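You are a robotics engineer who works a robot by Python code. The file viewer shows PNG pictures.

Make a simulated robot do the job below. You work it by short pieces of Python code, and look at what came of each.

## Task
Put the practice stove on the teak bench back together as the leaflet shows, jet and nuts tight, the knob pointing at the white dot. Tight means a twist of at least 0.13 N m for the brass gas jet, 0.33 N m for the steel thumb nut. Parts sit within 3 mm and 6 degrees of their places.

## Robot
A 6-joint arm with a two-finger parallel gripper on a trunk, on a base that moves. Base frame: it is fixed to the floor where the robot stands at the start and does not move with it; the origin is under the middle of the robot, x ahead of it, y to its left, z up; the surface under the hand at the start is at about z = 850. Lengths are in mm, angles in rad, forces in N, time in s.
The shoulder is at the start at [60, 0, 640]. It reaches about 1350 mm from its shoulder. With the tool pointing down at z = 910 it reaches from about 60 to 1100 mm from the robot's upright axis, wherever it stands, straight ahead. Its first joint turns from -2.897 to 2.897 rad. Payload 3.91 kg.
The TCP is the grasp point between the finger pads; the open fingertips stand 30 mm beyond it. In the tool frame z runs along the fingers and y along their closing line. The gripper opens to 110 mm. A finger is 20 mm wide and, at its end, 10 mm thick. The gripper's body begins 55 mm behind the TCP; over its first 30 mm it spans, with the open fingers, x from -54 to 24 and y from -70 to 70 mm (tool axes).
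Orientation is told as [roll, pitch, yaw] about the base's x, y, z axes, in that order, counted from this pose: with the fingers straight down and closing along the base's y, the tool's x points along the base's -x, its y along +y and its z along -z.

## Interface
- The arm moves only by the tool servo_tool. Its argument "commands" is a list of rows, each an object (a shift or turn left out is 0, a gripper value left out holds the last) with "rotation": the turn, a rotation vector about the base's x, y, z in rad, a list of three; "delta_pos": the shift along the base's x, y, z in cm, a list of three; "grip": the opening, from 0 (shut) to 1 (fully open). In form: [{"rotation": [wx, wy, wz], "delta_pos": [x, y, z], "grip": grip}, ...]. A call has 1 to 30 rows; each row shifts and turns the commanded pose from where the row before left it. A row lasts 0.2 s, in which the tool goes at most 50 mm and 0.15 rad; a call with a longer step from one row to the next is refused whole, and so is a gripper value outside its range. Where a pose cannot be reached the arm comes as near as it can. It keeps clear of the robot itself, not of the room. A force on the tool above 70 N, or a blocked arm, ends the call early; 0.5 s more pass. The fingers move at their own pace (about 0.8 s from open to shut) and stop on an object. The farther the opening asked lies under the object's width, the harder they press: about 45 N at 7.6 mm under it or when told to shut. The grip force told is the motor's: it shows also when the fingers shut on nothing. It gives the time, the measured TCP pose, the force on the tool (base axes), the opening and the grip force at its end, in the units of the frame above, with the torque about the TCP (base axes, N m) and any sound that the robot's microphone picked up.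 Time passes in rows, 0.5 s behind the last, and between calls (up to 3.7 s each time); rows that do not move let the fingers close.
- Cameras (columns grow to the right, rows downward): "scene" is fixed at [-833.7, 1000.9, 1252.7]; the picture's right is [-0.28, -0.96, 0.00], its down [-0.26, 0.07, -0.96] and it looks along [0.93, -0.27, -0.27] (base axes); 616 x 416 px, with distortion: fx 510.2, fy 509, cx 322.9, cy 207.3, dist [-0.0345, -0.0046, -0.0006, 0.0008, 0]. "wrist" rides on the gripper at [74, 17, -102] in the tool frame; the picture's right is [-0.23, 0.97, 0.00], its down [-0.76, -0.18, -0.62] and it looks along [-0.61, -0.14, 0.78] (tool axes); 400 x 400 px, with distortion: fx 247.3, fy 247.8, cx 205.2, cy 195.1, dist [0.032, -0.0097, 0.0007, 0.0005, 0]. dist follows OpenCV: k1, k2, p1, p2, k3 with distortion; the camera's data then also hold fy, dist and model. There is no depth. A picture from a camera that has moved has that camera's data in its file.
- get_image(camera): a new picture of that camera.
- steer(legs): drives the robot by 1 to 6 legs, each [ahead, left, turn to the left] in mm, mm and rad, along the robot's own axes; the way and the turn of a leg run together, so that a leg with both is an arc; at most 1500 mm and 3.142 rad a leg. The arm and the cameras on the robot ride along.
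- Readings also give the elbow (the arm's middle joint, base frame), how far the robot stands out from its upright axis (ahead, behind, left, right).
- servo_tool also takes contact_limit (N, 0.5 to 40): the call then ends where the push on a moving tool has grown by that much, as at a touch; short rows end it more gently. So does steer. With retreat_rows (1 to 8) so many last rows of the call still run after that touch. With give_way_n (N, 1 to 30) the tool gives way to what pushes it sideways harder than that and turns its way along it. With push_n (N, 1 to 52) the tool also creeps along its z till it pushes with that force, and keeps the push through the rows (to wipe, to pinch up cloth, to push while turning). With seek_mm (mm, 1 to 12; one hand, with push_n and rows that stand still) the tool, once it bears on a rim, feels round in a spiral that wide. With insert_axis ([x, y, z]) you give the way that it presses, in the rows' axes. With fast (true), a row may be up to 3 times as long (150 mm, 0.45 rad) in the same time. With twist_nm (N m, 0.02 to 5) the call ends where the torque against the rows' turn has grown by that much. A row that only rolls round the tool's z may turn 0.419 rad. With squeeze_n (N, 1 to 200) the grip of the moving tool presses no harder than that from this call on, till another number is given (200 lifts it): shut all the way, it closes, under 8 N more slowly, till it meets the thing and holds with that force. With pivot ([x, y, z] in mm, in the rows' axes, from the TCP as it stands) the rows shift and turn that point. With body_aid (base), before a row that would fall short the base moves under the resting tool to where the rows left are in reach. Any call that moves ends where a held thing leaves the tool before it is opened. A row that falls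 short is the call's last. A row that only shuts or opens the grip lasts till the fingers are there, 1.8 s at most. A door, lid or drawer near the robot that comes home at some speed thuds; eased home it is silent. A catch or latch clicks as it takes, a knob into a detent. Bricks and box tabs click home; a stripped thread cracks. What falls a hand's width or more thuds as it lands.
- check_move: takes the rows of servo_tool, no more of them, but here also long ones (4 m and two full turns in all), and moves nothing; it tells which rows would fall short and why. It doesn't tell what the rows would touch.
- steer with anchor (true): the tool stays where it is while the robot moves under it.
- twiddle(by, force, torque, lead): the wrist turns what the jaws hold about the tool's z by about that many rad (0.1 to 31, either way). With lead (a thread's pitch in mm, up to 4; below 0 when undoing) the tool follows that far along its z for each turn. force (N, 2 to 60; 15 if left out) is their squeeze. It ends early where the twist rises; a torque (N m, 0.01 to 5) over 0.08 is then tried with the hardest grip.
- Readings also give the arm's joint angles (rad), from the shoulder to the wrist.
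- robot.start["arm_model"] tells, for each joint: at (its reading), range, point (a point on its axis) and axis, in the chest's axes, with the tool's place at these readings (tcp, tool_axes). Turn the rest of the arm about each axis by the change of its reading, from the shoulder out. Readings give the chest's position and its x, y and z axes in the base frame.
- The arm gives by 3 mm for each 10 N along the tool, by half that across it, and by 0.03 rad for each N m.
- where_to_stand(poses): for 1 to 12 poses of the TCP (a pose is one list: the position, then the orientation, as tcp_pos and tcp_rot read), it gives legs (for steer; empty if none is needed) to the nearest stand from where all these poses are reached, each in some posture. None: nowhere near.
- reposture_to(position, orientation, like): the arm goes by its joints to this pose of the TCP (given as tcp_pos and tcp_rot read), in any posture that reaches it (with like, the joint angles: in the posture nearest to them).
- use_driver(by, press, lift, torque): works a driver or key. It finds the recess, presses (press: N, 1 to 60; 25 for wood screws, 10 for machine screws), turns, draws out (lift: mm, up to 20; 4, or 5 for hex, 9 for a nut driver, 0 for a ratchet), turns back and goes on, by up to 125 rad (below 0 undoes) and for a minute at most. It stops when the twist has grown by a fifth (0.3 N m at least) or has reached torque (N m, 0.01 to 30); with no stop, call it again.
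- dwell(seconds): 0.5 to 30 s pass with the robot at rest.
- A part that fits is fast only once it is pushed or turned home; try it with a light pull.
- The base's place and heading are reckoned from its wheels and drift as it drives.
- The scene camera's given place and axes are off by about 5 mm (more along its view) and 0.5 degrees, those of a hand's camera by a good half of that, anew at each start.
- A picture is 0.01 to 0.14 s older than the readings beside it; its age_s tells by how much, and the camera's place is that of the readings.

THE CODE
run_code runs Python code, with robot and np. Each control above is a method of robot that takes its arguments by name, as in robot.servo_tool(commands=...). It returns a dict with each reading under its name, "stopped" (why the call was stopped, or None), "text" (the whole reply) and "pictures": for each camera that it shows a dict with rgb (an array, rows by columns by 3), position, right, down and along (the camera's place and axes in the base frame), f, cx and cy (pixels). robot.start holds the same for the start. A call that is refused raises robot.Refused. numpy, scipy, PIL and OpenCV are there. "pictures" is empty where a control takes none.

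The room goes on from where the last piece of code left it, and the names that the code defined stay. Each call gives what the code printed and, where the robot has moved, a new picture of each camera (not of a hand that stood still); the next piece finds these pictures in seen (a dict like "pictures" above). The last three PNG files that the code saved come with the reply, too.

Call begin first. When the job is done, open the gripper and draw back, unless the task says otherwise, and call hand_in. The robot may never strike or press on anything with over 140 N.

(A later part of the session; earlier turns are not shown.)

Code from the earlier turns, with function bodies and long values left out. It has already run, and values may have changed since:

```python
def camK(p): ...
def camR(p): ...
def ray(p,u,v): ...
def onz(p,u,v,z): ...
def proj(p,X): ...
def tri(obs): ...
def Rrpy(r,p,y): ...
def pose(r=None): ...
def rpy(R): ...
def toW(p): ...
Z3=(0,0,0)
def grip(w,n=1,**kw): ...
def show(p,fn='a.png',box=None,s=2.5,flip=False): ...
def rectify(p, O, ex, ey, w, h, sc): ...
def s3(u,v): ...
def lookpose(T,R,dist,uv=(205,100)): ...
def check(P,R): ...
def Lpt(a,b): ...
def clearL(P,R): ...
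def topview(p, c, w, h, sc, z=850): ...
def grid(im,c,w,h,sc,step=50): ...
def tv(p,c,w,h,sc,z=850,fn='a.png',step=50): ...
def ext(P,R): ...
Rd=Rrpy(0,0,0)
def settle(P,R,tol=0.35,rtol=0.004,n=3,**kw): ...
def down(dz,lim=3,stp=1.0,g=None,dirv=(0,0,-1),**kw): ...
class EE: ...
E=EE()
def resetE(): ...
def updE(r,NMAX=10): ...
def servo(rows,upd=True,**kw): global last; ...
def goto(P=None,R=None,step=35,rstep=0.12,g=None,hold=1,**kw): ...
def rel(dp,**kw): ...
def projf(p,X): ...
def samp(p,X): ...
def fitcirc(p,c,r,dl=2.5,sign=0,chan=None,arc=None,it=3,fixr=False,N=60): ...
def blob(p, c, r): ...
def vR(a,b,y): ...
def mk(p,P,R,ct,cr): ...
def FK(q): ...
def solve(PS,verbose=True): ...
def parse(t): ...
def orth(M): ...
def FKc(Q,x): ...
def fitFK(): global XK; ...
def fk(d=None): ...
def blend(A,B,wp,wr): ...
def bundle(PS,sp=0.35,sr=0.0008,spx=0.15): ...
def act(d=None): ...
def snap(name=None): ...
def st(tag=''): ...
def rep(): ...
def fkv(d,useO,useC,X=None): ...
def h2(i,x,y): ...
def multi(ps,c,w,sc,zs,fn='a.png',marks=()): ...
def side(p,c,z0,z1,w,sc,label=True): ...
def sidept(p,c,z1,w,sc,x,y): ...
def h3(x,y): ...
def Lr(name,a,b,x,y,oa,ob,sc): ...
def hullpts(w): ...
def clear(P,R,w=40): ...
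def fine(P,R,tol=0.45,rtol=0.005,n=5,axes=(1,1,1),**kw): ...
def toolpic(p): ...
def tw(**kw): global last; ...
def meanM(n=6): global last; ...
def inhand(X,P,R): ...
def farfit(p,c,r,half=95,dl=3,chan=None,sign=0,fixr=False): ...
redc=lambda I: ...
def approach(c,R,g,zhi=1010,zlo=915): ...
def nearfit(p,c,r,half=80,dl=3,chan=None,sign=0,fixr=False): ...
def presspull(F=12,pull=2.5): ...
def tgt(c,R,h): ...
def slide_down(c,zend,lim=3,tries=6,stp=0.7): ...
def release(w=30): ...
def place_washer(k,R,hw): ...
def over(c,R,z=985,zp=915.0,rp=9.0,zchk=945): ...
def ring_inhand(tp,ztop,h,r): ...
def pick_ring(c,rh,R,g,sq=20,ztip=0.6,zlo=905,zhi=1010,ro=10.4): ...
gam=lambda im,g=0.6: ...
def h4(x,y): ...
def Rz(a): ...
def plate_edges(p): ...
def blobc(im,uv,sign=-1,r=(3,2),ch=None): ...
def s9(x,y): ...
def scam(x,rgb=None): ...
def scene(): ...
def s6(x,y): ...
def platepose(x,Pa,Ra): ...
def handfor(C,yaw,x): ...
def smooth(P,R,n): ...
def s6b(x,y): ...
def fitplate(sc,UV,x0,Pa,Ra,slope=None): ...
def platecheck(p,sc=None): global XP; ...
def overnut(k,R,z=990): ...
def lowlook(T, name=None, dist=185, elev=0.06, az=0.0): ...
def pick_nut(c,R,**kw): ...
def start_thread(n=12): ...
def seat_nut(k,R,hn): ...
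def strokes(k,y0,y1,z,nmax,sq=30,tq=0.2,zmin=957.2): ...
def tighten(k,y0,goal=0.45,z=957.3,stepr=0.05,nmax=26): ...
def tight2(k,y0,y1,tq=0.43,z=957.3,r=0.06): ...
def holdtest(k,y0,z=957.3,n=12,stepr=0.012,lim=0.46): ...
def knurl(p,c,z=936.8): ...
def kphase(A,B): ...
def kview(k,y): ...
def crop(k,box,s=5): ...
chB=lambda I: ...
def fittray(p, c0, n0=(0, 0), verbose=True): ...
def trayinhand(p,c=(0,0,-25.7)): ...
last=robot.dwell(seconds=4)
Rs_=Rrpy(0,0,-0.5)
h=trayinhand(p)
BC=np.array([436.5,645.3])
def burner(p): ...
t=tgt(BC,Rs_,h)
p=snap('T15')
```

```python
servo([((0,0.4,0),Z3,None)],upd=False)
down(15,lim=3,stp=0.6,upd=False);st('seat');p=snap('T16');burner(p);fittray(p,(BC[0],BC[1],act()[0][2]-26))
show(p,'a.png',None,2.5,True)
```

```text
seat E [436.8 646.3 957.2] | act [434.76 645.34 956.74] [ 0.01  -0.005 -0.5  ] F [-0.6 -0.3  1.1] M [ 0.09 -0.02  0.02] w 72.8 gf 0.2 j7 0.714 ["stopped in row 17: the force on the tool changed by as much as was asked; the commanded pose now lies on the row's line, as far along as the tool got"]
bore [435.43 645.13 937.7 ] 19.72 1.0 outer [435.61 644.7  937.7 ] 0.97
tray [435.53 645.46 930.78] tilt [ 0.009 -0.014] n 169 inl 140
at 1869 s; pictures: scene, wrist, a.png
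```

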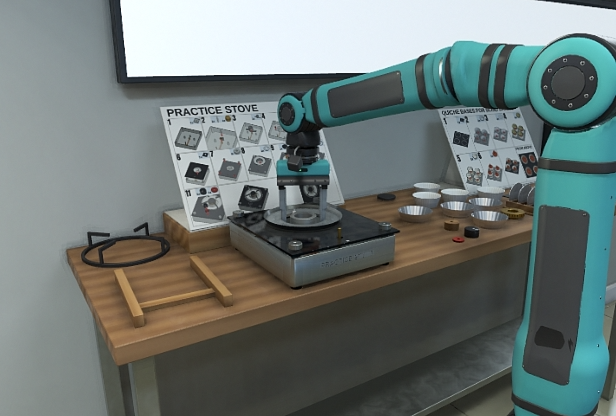

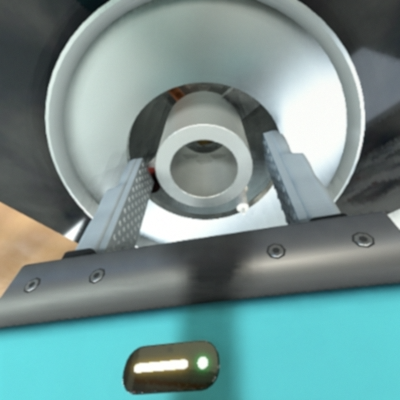

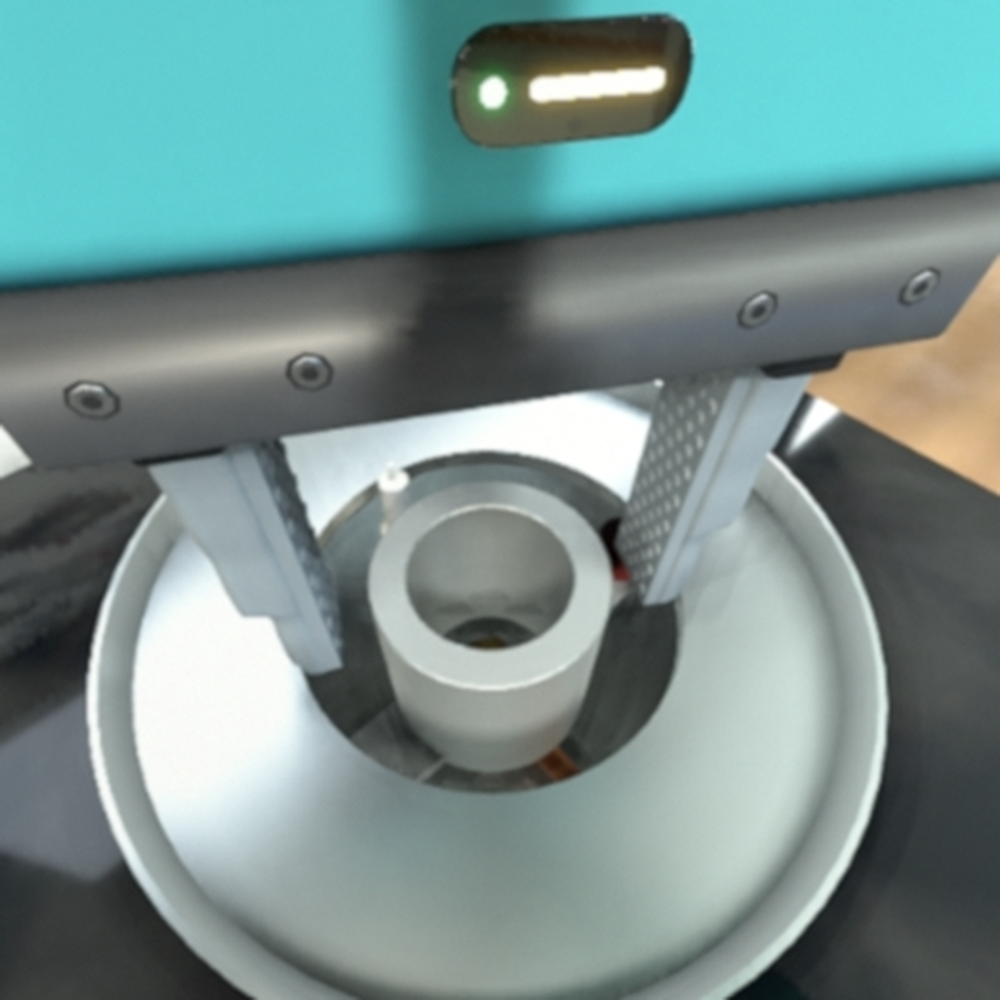

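```python
servo([((0,0,1.5),Z3,None),((0,-1.4,0),Z3,None),(Z3,Z3,None),(Z3,Z3,None)],upd=False);st('up');M0=np.array(last['moment'])
down(9,lim=3,stp=0.5,upd=False);st('seat');p=snap('T16');burner(p);fittray(p,(BC[0],BC[1],act()[0][2]-26))
```

```text
up E [436.8 644.9 958.7] | act [436.42 643.   957.61] [-0.001 -0.003 -0.501] F [-0.8  1.1 -1.3] M [-0.01  0.01 -0.01] w 72.8 gf 0.1 j7 0.714 ['mean force: [0.13, -0.24, -1.26]']
seat E [436.8 644.9 954.5] | act [435.62 644.22 954.51] [-0.001 -0.003 -0.5  ] F [-0.3  0.6 -1.5] M [0. 0. 0.] w 72.8 gf 0.2 j7 0.714 ["stopped in row 9: the force on the tool changed by as much as was asked; the commanded pose now lies on the row's line, as far along as the tool got"]
bore [435.92 645.51 937.7 ] 19.69 1.0 outer [436.09 645.12 937.7 ] 0.92
tray [436.18 644.1  928.54] tilt [ 0.001 -0.007] n 165 inl 144
at 1873 s; pictures: scene, wrist
```

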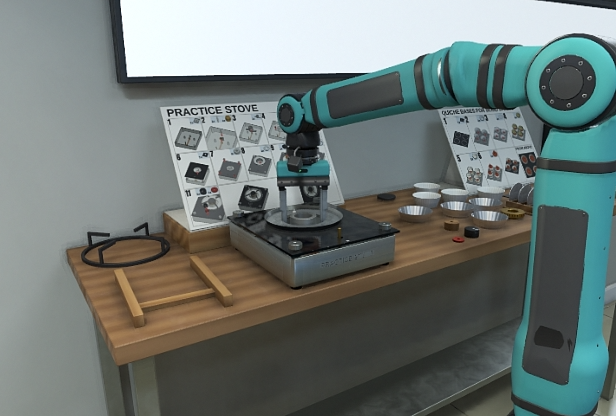

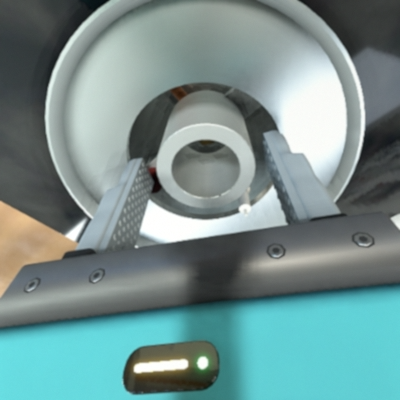

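```python
down(6,lim=3.5,stp=0.5,upd=False);st('seat');p=snap('T16');burner(p);fittray(p,(BC[0],BC[1],act()[0][2]-26))
last=robot.dwell(seconds=0.6);st('dw')
```

```text
seat E [436.8 644.9 953.8] | act [435.01 644.4  953.09] [-0.004 -0.002 -0.499] F [-0.4  0.6  0.3] M [-0.13 -0.09  0.  ] w 72.8 gf 0.0 j7 0.716 ["stopped in row 8: the force on the tool changed by as much as was asked; the commanded pose now lies on the row's line, as far along as the tool got"]
bore [435.67 645.46 937.7 ] 19.68 0.97 outer [435.83 645.15 937.7 ] 0.92
tray [435.53 644.27 927.11] tilt [-0.002 -0.005] n 168 inl 144
dw E [436.8 644.9 953.8] | act [435.   644.36 953.09] [-0.004 -0.002 -0.5  ] F [0.2 0.3 1.2] M [-0.08  0.08  0.01] w 72.8 gf 0.1 j7 0.717 ['mean force: [0.15, 0.48, 0.32]']
at 1875 s; pictures: scene, wrist
```

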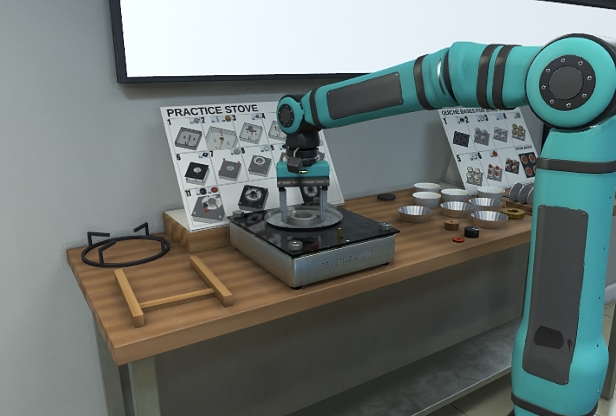

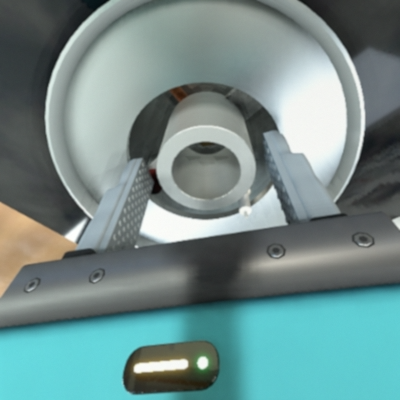

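```python
grip(66.5,n=3);st('rel');E.load=0
goto(E.P+[0,0.6,25],None,step=5,contact_limit=4);st()
goto((430,645,1010),Rd,g=100,hold=3);p=snap('T17');burner(p);fittray(p,(BC[0],BC[1],926))
show(p,'a.png',None,2.5,True)
```

```text
rel E [436.8 644.9 953.8] | act [435.17 644.53 952.97] [ 0.003 -0.002 -0.5  ] F [ 0.1 -0.3  0.1] M [-0.02 -0.   -0.01] w 67.0 gf 0.0 j7 0.714 ['mean force: [-0.16, -0.03, 0.09]']
 E [436.9 645.4 977.8] | act [437.03 644.01 977.17] [ 0.003 -0.002 -0.5  ] F [-0.1  0.   0.3] M [-0.03  0.    0.  ] w 67.0 gf 0.1 j7 0.712 []
bore [435.83 645.13 937.7 ] 19.75 1.0 outer [436.39 644.82 937.7 ] 0.86
tray [435.3  644.53 927.98] tilt [-0.001  0.   ] n 211 inl 201
at 1880 s; pictures: scene, wrist, a.png
```

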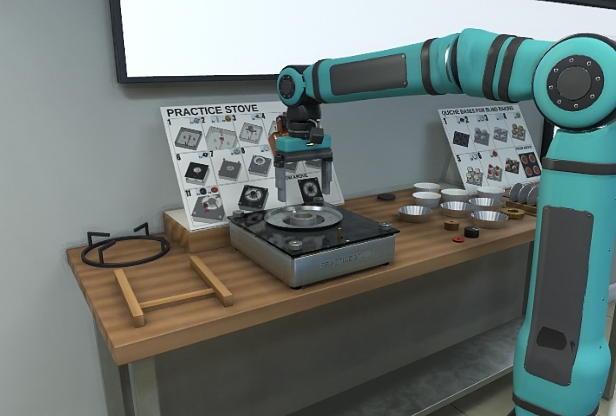

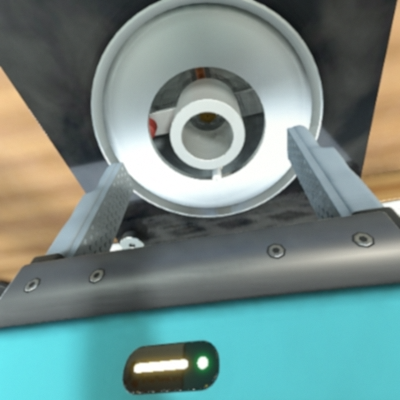

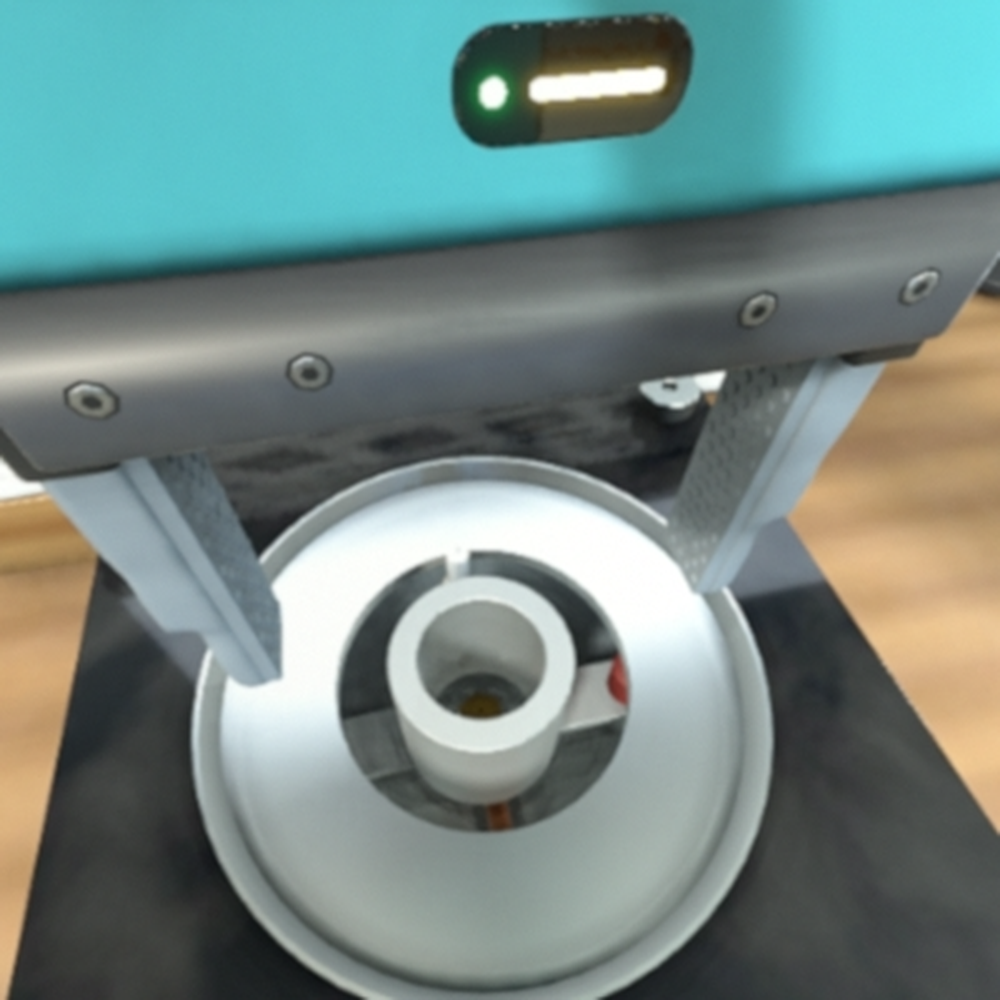

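```python
goto((380,400,1030),Rd);goto((335,30,1010),Rd,hold=3);st()
p=snap('CR1');show(p,'a.png',None,2.5,True);tv(p,(353,27),220,220,4,z=866,fn='b.png',step=20)
```

```text
E [ 335.    30.  1009.9] | act [ 334.03   30.19 1009.81] [-0.001 -0.     0.001] F [-0.3  1.2  1. ] M [-0.    0.02 -0.01] w 99.4 gf 0.2 j7 -0.855 ['mean force: [0.01, -0.71, -0.24]']
at 1885 s; pictures: scene, wrist, a.png, b.png
```

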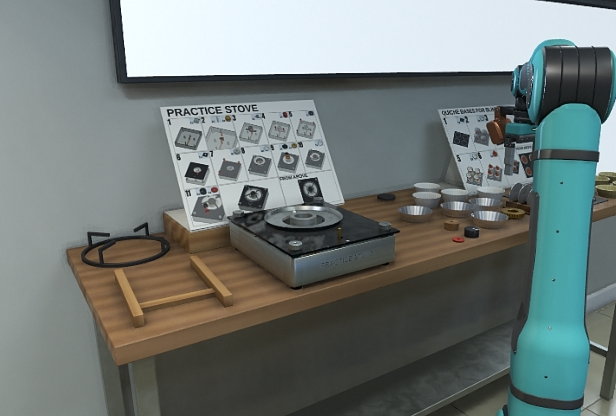

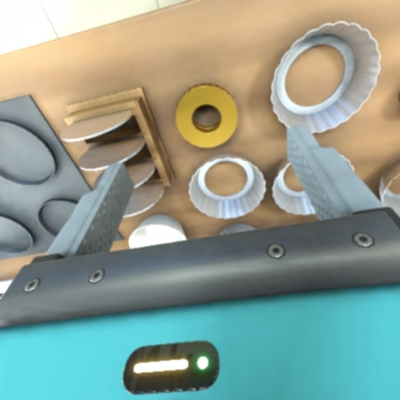

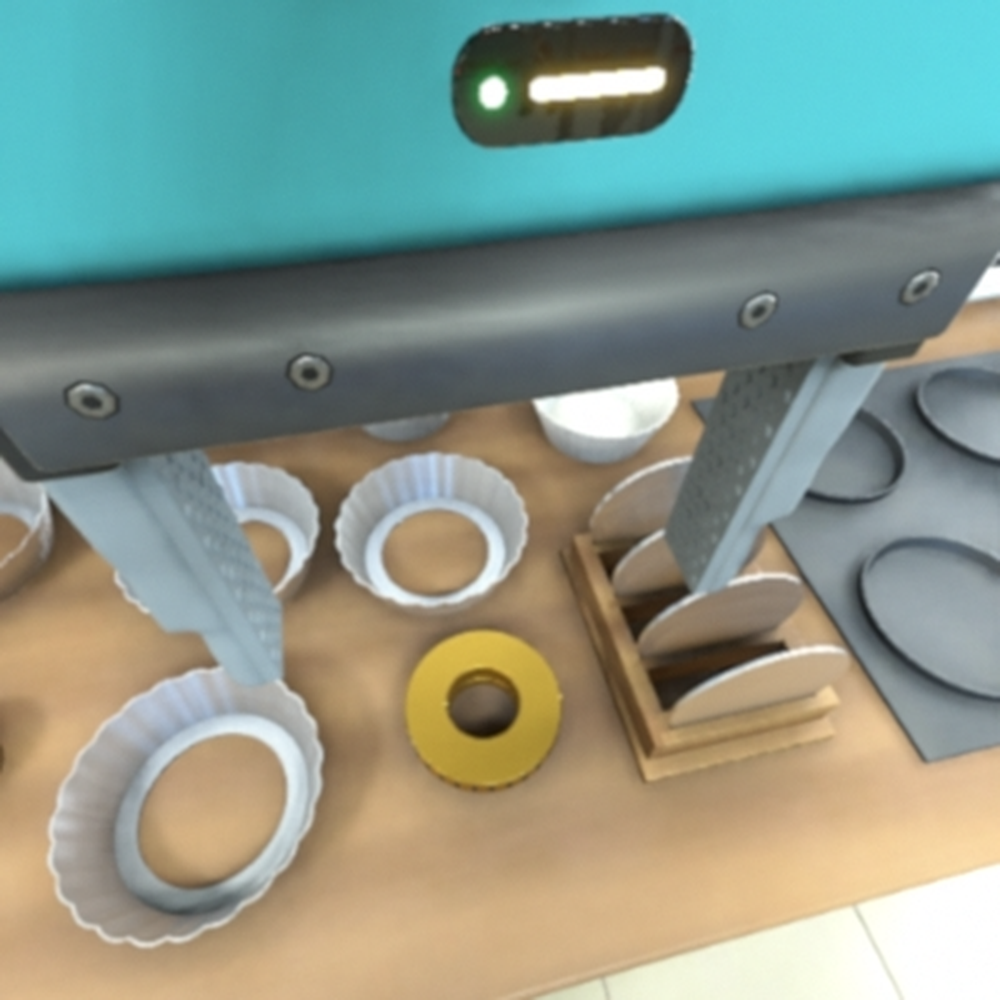

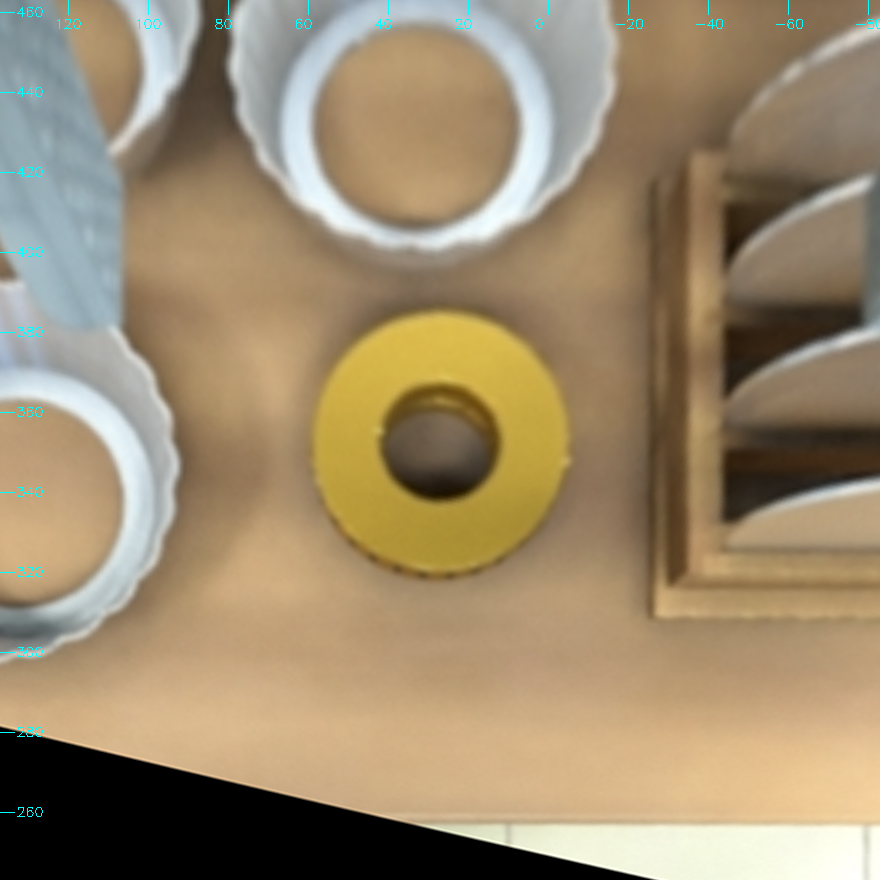

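```python
chY=lambda I:(I[...,0]+I[...,1])/2.-I[...,2]
def crown(p,c):
    f=fitcirc(p,c,14.7,dl=2.5,chan=chY,sign=1,arc=[(100,260)] if False else None);g=farfit(p,c,32,half=90,dl=3,chan=chY,sign=-1)
    n=nearfit(p,c,14.7,half=80,dl=2.5,chan=chY,sign=1,fixr=True)
    print('hole',f['c'].round(2),round(f['r'],2),round(f['inl'],2),'near',n['c'].round(2),round(n['inl'],2),'outer',g['c'].round(2),round(g['r'],2),round(g['inl'],2));return g['c']
crown(p,(352.7,27,866))
goto((352.7,27,940),Rd,g=75,step=25,hold=2);print(fine((352.7,27,930),Rd,axes=(1,1,0.3)));p=snap('CR2');c=crown(p,(352.7,27,866))
show(p,'a.png',(100,40,320,260),4.5,True)
```

```text
hole [352.68  27.13 866.  ] 14.77 0.95 near [352.62  27.13 866.  ] 1.0 outer [353.04  26.91 866.  ] 31.89 1.0
[0.89 0.52 2.49]
hole [352.63  28.16 866.  ] 14.81 0.9 near [352.59  28.18 866.  ] 1.0 outer [353.13  28.   866.  ] 32.03 1.0
at 1889 s; pictures: scene, wrist, a.png
```

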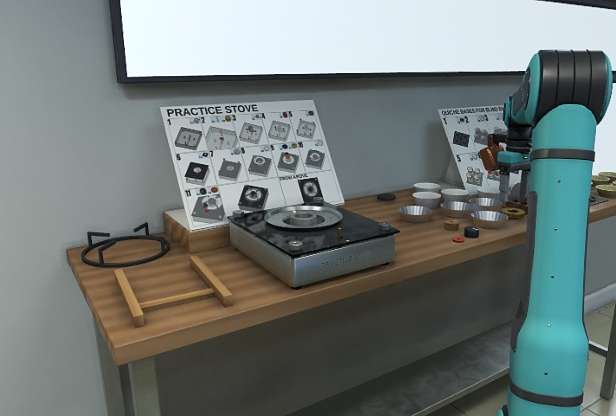

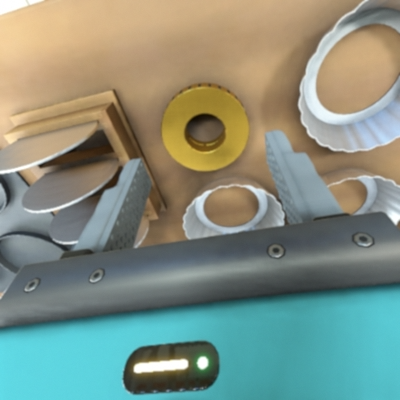

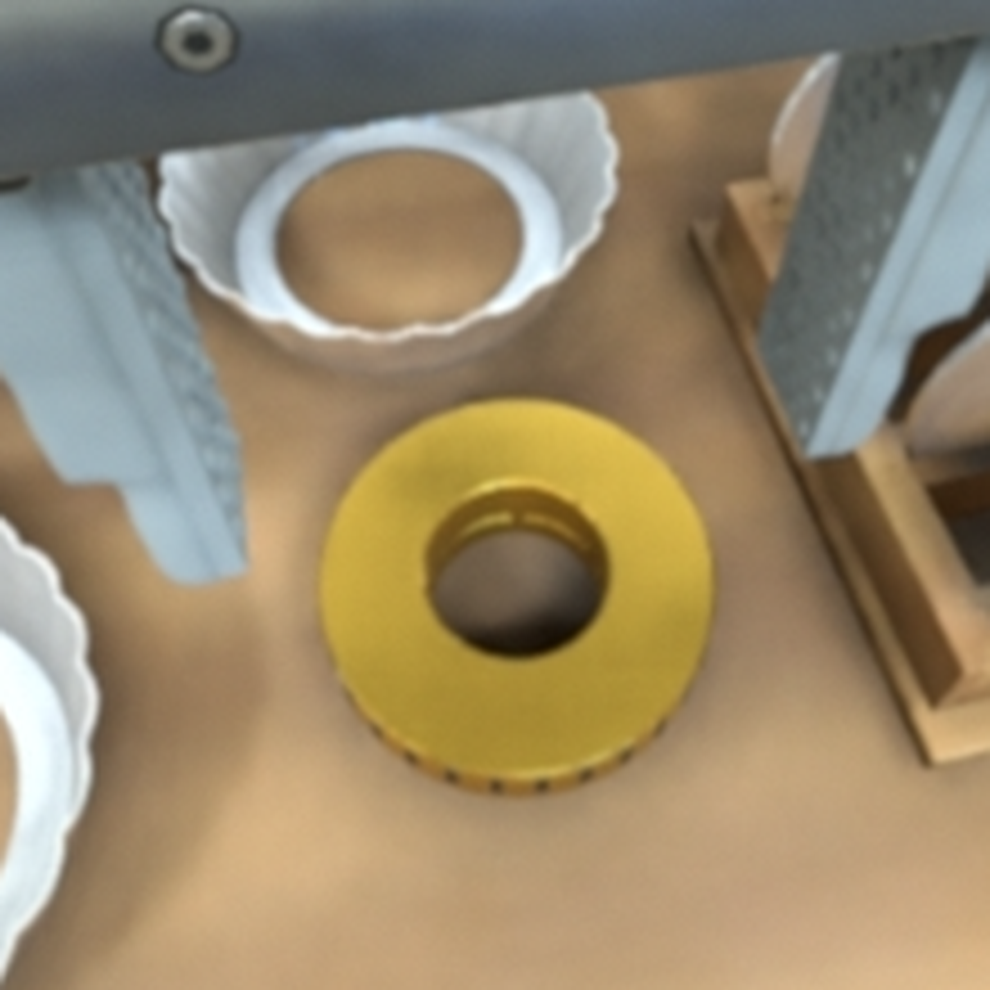

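```python
c=np.array([352.8,27.8])
goto((c[0],c[1],905),Rd,step=6,contact_limit=4);print(fine((c[0],c[1],903),Rd,axes=(1,1,0.3)));st()
down(18,lim=3,stp=1.2);st();print(fine((c[0],c[1],883.5),Rd,tol=0.7,n=3));st()
assert not last['stopped']
p=snap('CR3');crown(p,(c[0],c[1],866))
grip(0,squeeze_n=40);st('grip');zg=act()[0][2];E.load=2.5
smooth(E.P+[0,0,25],E.R,8);st('lift');p=snap('CR4');hc=crown(toolpic(p),(0,0,866-zg))
show(p,'a.png',(100,40,320,260),4.5,True)
```

```text
[0.06 0.33 0.32]
 E [353.9  26.8 903.9] | act [352.86  28.13 903.32] [ 0.001 -0.001  0.003] F [ 0.8 -0.3 -0.7] M [-0.01  0.01  0.01] w 74.7 gf 0.0 j7 -0.838 []
 E [353.9  26.9 885.8] | act [353.16  27.74 885.68] [-0.001 -0.002  0.003] F [-0.1  1.  -0.3] M [0.01 0.02 0.  ] w 74.7 gf 0.1 j7 -0.838 []
[0.42 0.02 1.26]
 E [353.9  27.2 883.9] | act [353.22  27.82 884.76] [-0.006  0.005  0.003] F [ 0.2  0.2 -0.2] M [-0.03 -0.01  0.01] w 74.7 gf 0.1 j7 -0.833 []
hole [353.04  27.21 866.  ] 15.05 0.82 near [352.72  27.41 866.  ] 0.84 outer [353.3   26.91 866.  ] 32.37 1.0
grip E [353.9  27.2 883.9] | act [353.41  28.11 884.21] [-0.002  0.008  0.001] F [-0.2  0.2  1. ] M [-0.02  0.14 -0.02] w 61.3 gf 36.2 j7 -0.831 ['mean force: [-0.14, -0.06, 0.57]']
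lift E [353.8  27.2 909. ] | act [352.81  27.53 909.5 ] [-0.001  0.007  0.   ] F [ 0.2  0.3 -2.6] M [-0.03  0.   -0.01] w 61.7 gf 38.5 j7 -0.833 ['mean force: [-0.25, 0.09, -2.27]']
hole [ -0.96  -0.21 -18.21] 15.15 0.85 near [ -1.42   0.05 -18.21] 0.97 outer [ -0.65  -0.23 -18.21] 32.23 0.83
at 1903 s; pictures: scene, wrist, a.png
```

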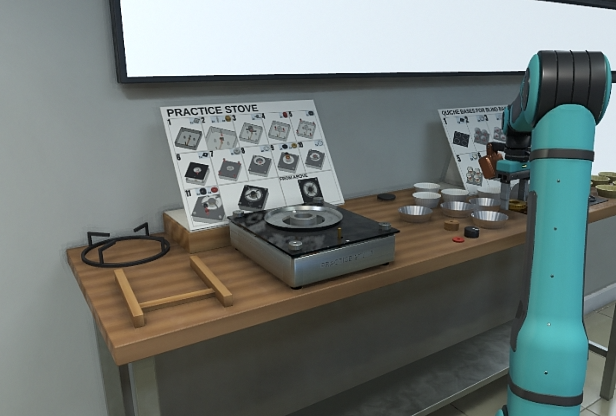

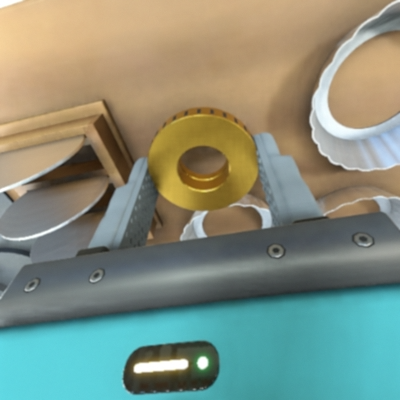

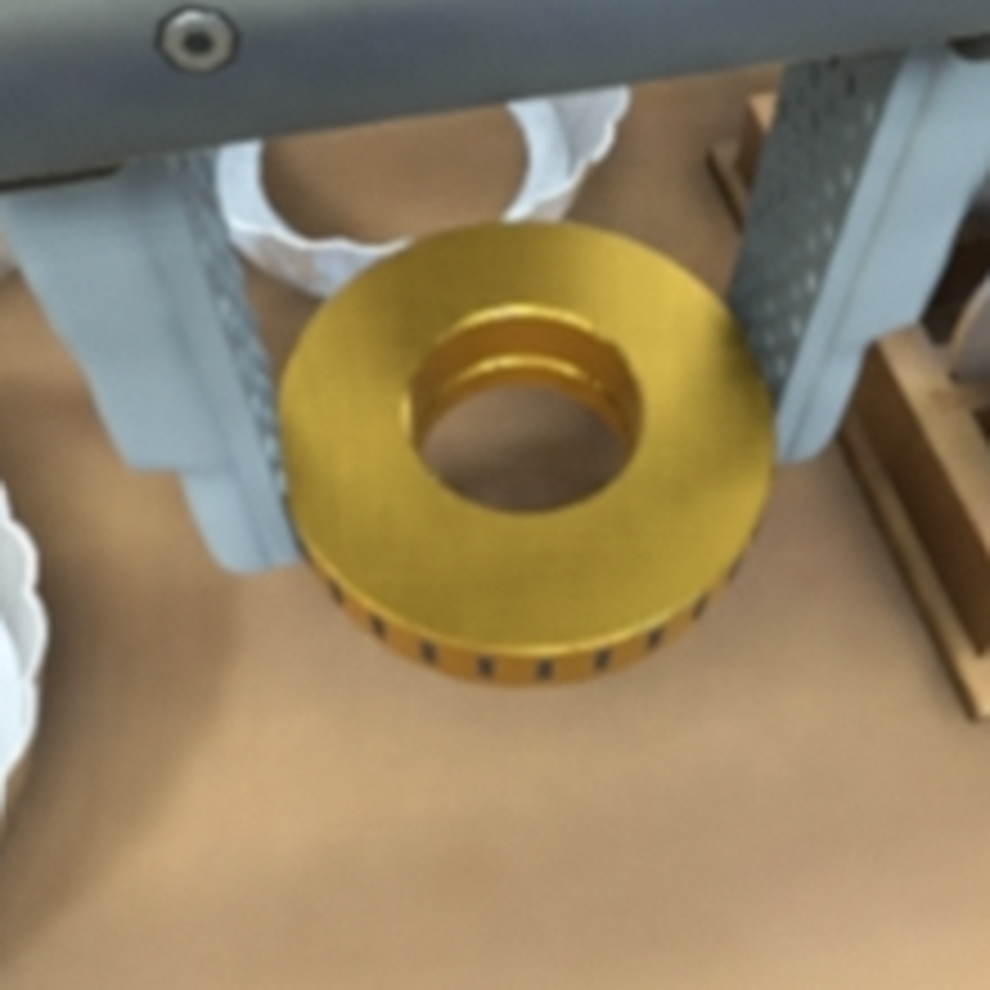

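```python
smooth((352.8,27.5,1000),Rd,12)
smooth((400,400,1020),Rd,20);smooth((436,645,1000),Rd,18);st()
p=snap('CR5');tp=toolpic(p)
for z in(-18.5,-17.5,-16.5): crown(tp,(0,0,z))
multi([tp],(-0.5,0),80,10,[-17.5],'b.png',(14.75,31.9))
show(p,'a.png',(100,40,320,260),4.5,True)
s=scene();show(s,'c.png',(255,160,355,235),12)
```

```text
E [ 435.9  645.  1000.1] | act [ 434.2   645.17 1000.52] [ 0.001 -0.002  0.001] F [-0.5 -0.6 -2.7] M [0.   0.01 0.01] w 61.7 gf 38.0 j7 0.215 ['mean force: [0.27, 0.18, -2.3]']
hole [ -0.81  -0.19 -18.5 ] 15.23 0.93 near [ -1.39   0.04 -18.5 ] 0.94 outer [ -0.02  -0.32 -18.5 ] 31.94 0.92
hole [ -1.42  -0.03 -17.5 ] 15.1 0.93 near [ -1.87   0.14 -17.5 ] 1.0 outer [ -0.65  -0.17 -17.5 ] 31.69 0.92
hole [ -2.04   0.13 -16.5 ] 14.98 0.93 near [ -2.34   0.26 -16.5 ] 1.0 outer [ -1.23   0.   -16.5 ] 31.4 0.92
at 1914 s; pictures: scene, wrist, b.png, a.png, c.png
```

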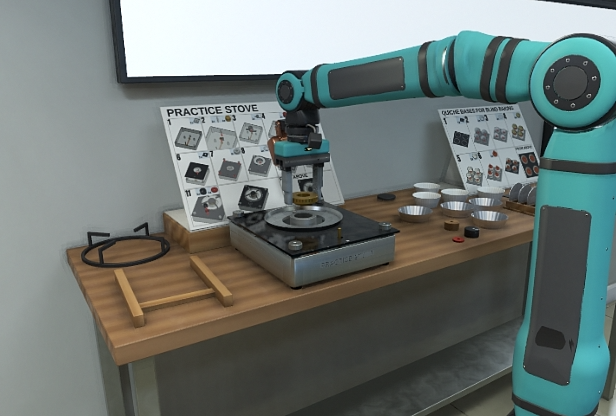

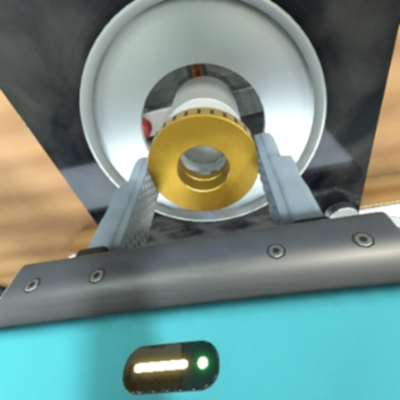

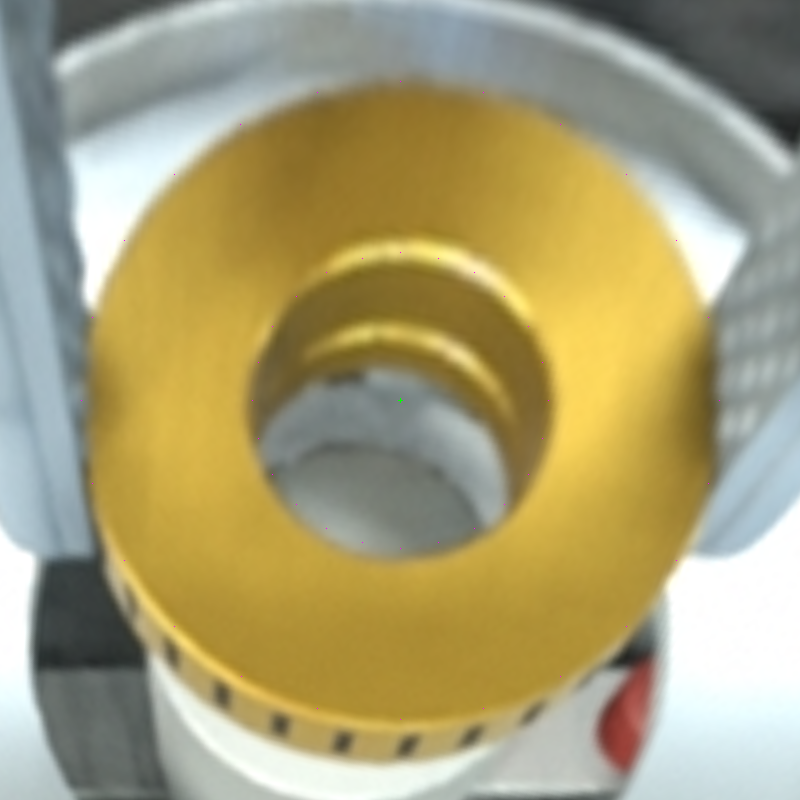

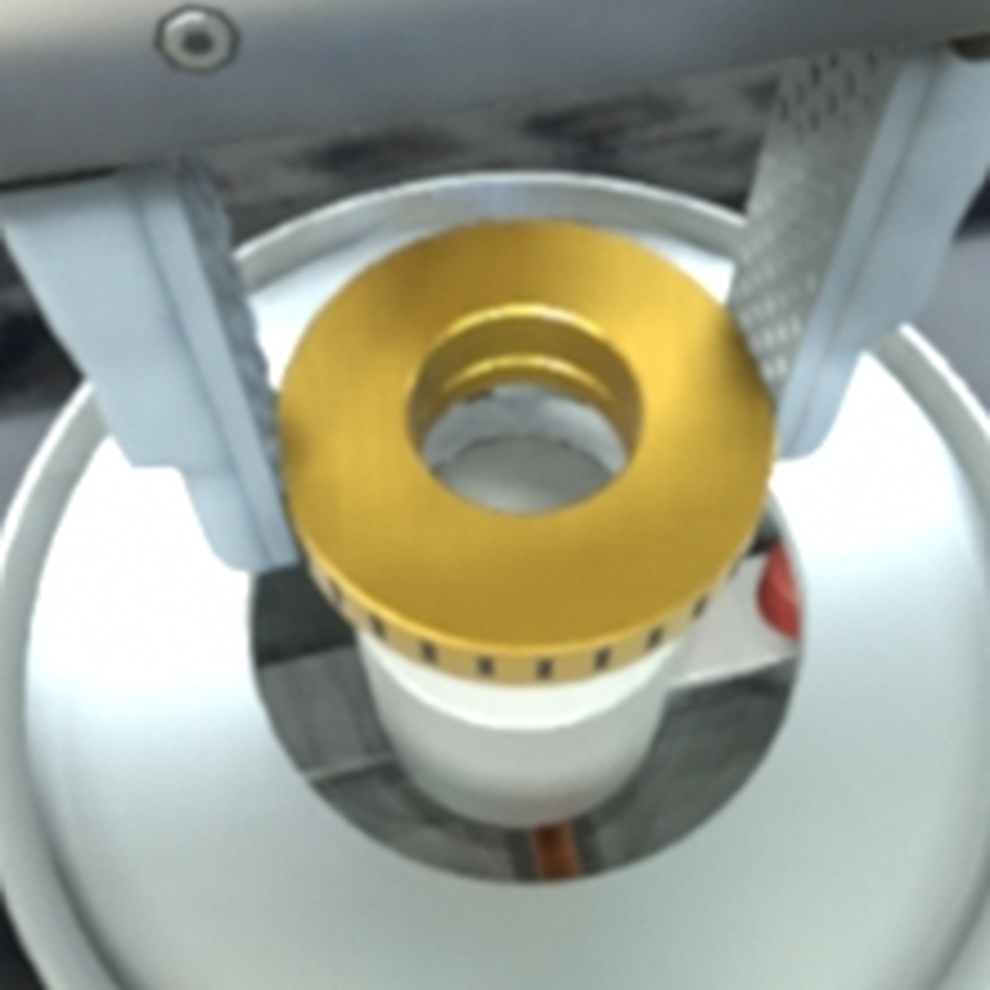

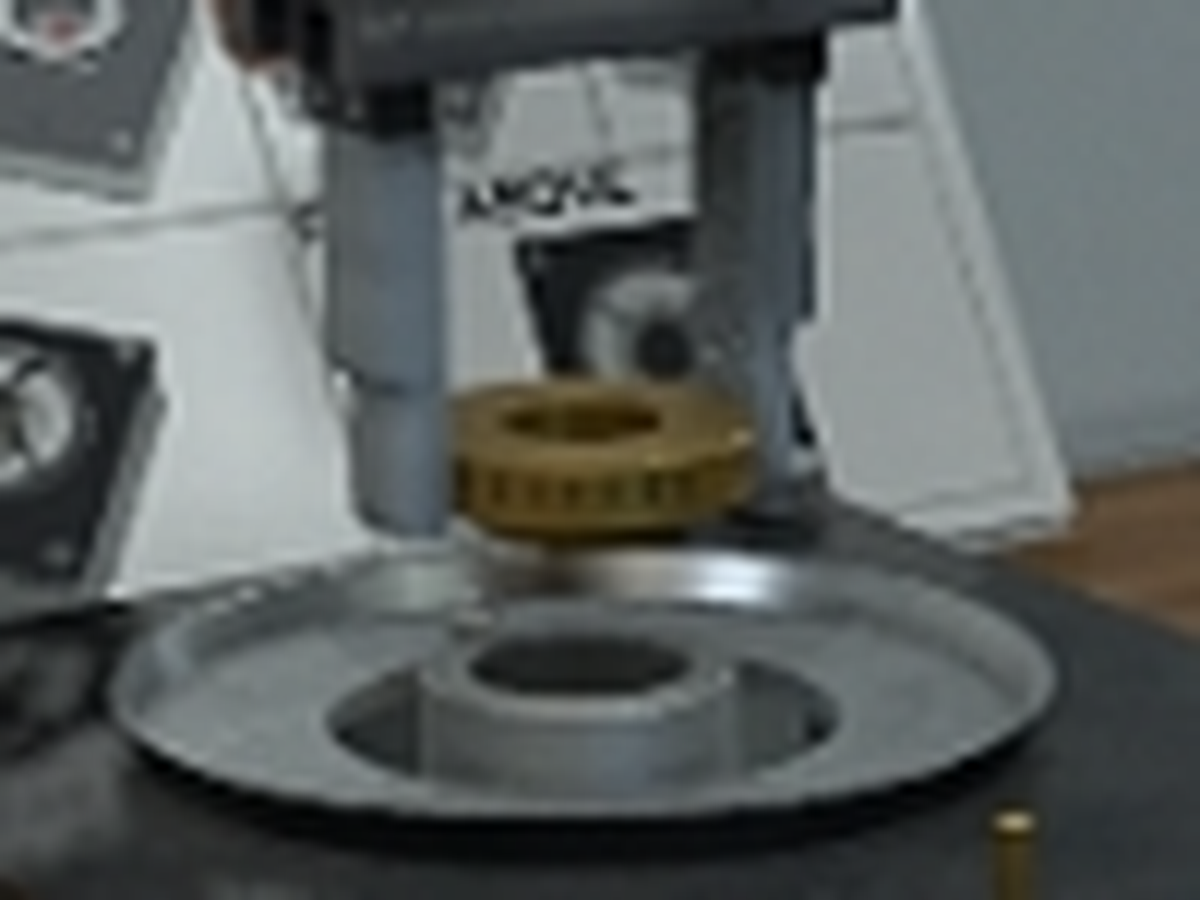

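```python
BC=np.array([436.0,645.2]);t=tgt(BC,Rd,(-0.6,-0.1))
smooth((t[0]+1,t[1],980),Rd,8);print(fine((t[0],t[1],977),Rd,axes=(1,1,0.3)));st()
p=snap();fittray(p,(435.5,644.5,927.2))
down(14,lim=3,stp=0.6,upd=False);st('seat')
```

```text
[-0.19 -0.01  1.34]
 E [437.  646.1 978.1] | act [436.41 645.29 978.34] [ 0.001  0.    -0.001] F [ 0.4  0.3 -2.2] M [ 0.   -0.02  0.02] w 61.7 gf 38.2 j7 0.215 []
tray [435.52 644.14 926.85] tilt [0.001 0.001] n 147 inl 132
seat E [437.  646.1 971. ] | act [436.13 645.26 971.38] [ 0.001  0.    -0.001] F [ 0.9  0.3 -2.4] M [ 0.01 -0.03 -0.01] w 61.7 gf 38.5 j7 0.215 ["stopped in row 16: the force on the tool changed by as much as was asked; the commanded pose now lies on the row's line, as far along as the tool got"]
at 1923 s; pictures: scene, wrist
```

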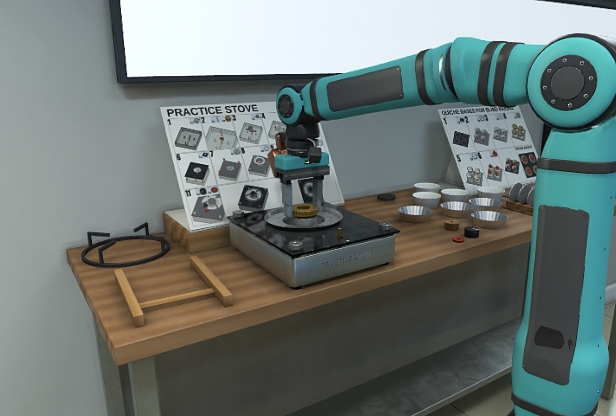

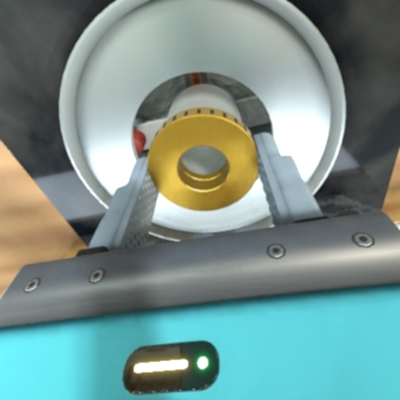

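```python
for k in range(4):
    servo([((0,0,-0.6),Z3,None),(Z3,Z3,None),(Z3,Z3,None),(Z3,Z3,None)],upd=False);st(str(k))
    if last['mean force'][2]>1.5: break
print(meanM(6) if True else '')
```

```text
0 E [437.  646.1 970.4] | act [437.04 645.23 972.19] [ 0.001  0.001 -0.001] F [-0.7 -0.6  0.7] M [-0.02  0.05  0.  ] w 61.7 gf 38.5 j7 0.215 ['mean force: [-0.56, -0.34, 0.34]']
1 E [437.  646.1 969.8] | act [436.51 645.37 971.54] [ 0.002  0.002 -0.001] F [-0.1  0.   2.6] M [ 0.03  0.07 -0.01] w 61.7 gf 38.2 j7 0.215 ['mean force: [-0.13, -0.36, 2.56]']
(array([-0.4, -0.2,  2.6]), array([0.041, 0.097, 0.003]))
at 1927 s; pictures: scene, wrist
```

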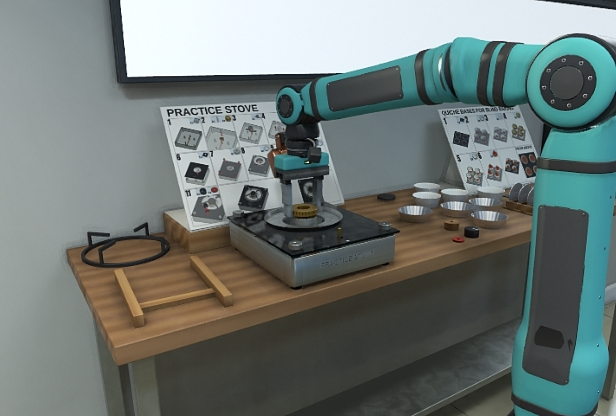

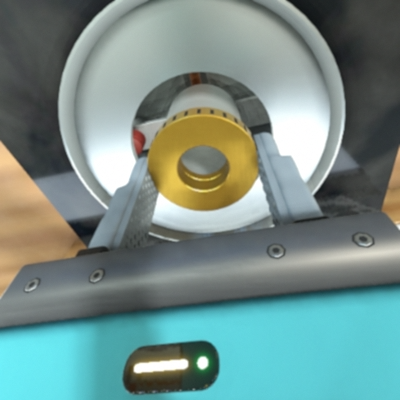

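```python
servo([((0,0,2.2),Z3,None),((0.9,-0.5,0),Z3,None),(Z3,Z3,None),(Z3,Z3,None)],upd=False);st('up')
down(9,lim=4,stp=0.5,upd=False);st('seat')
```

```text
up E [437.9 645.6 972. ] | act [437.66 645.22 972.96] [ 0.001 -0.001 -0.001] F [ 0.   0.4 -2.3] M [ 0.01  0.01 -0.02] w 61.7 gf 38.4 j7 0.215 ['mean force: [0.22, -0.07, -2.48]']
seat E [437.9 645.6 963. ] | act [436.77 644.13 965.01] [ 0.001  0.002 -0.001] F [-0.7  0.  -0.5] M [ 0.02  0.05 -0.01] w 61.7 gf 38.1 j7 0.213 []
at 1932 s; pictures: scene, wrist
```

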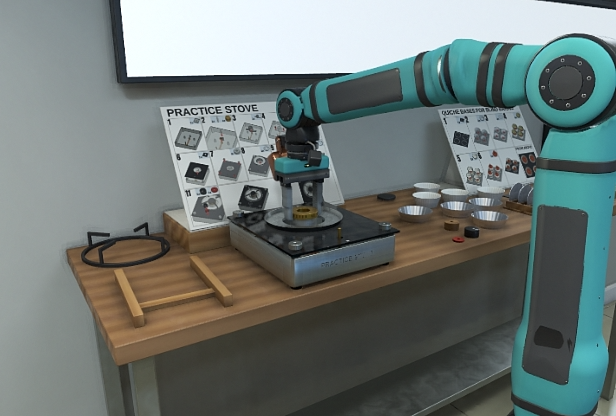

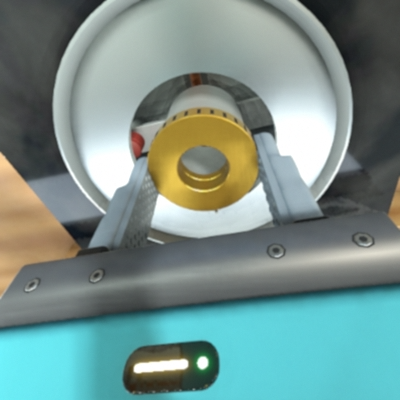

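```python
for k in range(4):
    servo([((0,0,-0.7),Z3,None),(Z3,Z3,None),(Z3,Z3,None),(Z3,Z3,None)],upd=False);st(str(k))
    if last['mean force'][2]>4: break
servo([((0,0,1.2),Z3,None),(Z3,Z3,None)],upd=False)
grip(76);E.load=0;st('open')
goto(E.P+[0,0,40],None,step=8,hold=2);p=snap('CR6')
for z in (946,947,948): crown(p,(436,645,z))
fittray(p,(435.5,644.5,927.2))
show(p,'a.png',(100,40,320,260),4.5,True)
s=scene();show(s,'c.png',(255,160,355,235),12)
```

```text
0 E [437.9 645.6 962.3] | act [436.65 644.76 964.93] [ 0.001  0.001 -0.001] F [-0.4 -0.2  2.5] M [0.   0.09 0.02] w 61.7 gf 38.4 j7 0.215 ['mean force: [-0.47, 0.13, 1.93]']
1 E [437.9 645.6 961.6] | act [437.01 644.19 964.93] [-0.     0.005 -0.   ] F [-1.5 -0.1  3.1] M [-0.04  0.2   0.04] w 61.7 gf 38.3 j7 0.213 ['mean force: [-1.27, -1.38, 3.4]']
2 E [437.9 645.6 960.9] | act [437.45 644.27 964.93] [-0.     0.007 -0.   ] F [-1.9 -0.5  5. ] M [ 0.02  0.3  -0.02] w 61.7 gf 38.4 j7 0.213 ['mean force: [-1.06, -1.27, 5.32]']
open E [437.9 645.6 962.1] | act [437.05 644.52 964.85] [ 0.     0.009 -0.   ] F [ 0.4 -0.   0.8] M [0.02 0.02 0.05] w 76.2 gf 0.1 j7 0.213 ['mean force: [0.08, 0.24, -0.68]']
hole [436.7  644.44 946.  ] 15.08 1.0 near [436.35 644.56 946.  ] 1.0 outer [436.5  644.46 946.  ] 32.55 1.0
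hole [436.22 644.57 947.  ] 14.98 1.0 near [435.98 644.64 947.  ] 1.0 outer [436.02 644.6  947.  ] 32.36 1.0
hole [435.75 644.69 948.  ] 14.89 1.0 near [435.61 644.73 948.  ] 1.0 outer [435.56 644.71 948.  ] 32.15 1.0
tray [436.08 644.01 927.34] tilt [-0.  0.] n 206 inl 187
at 1938 s; pictures: scene, wrist, a.png, c.png
```

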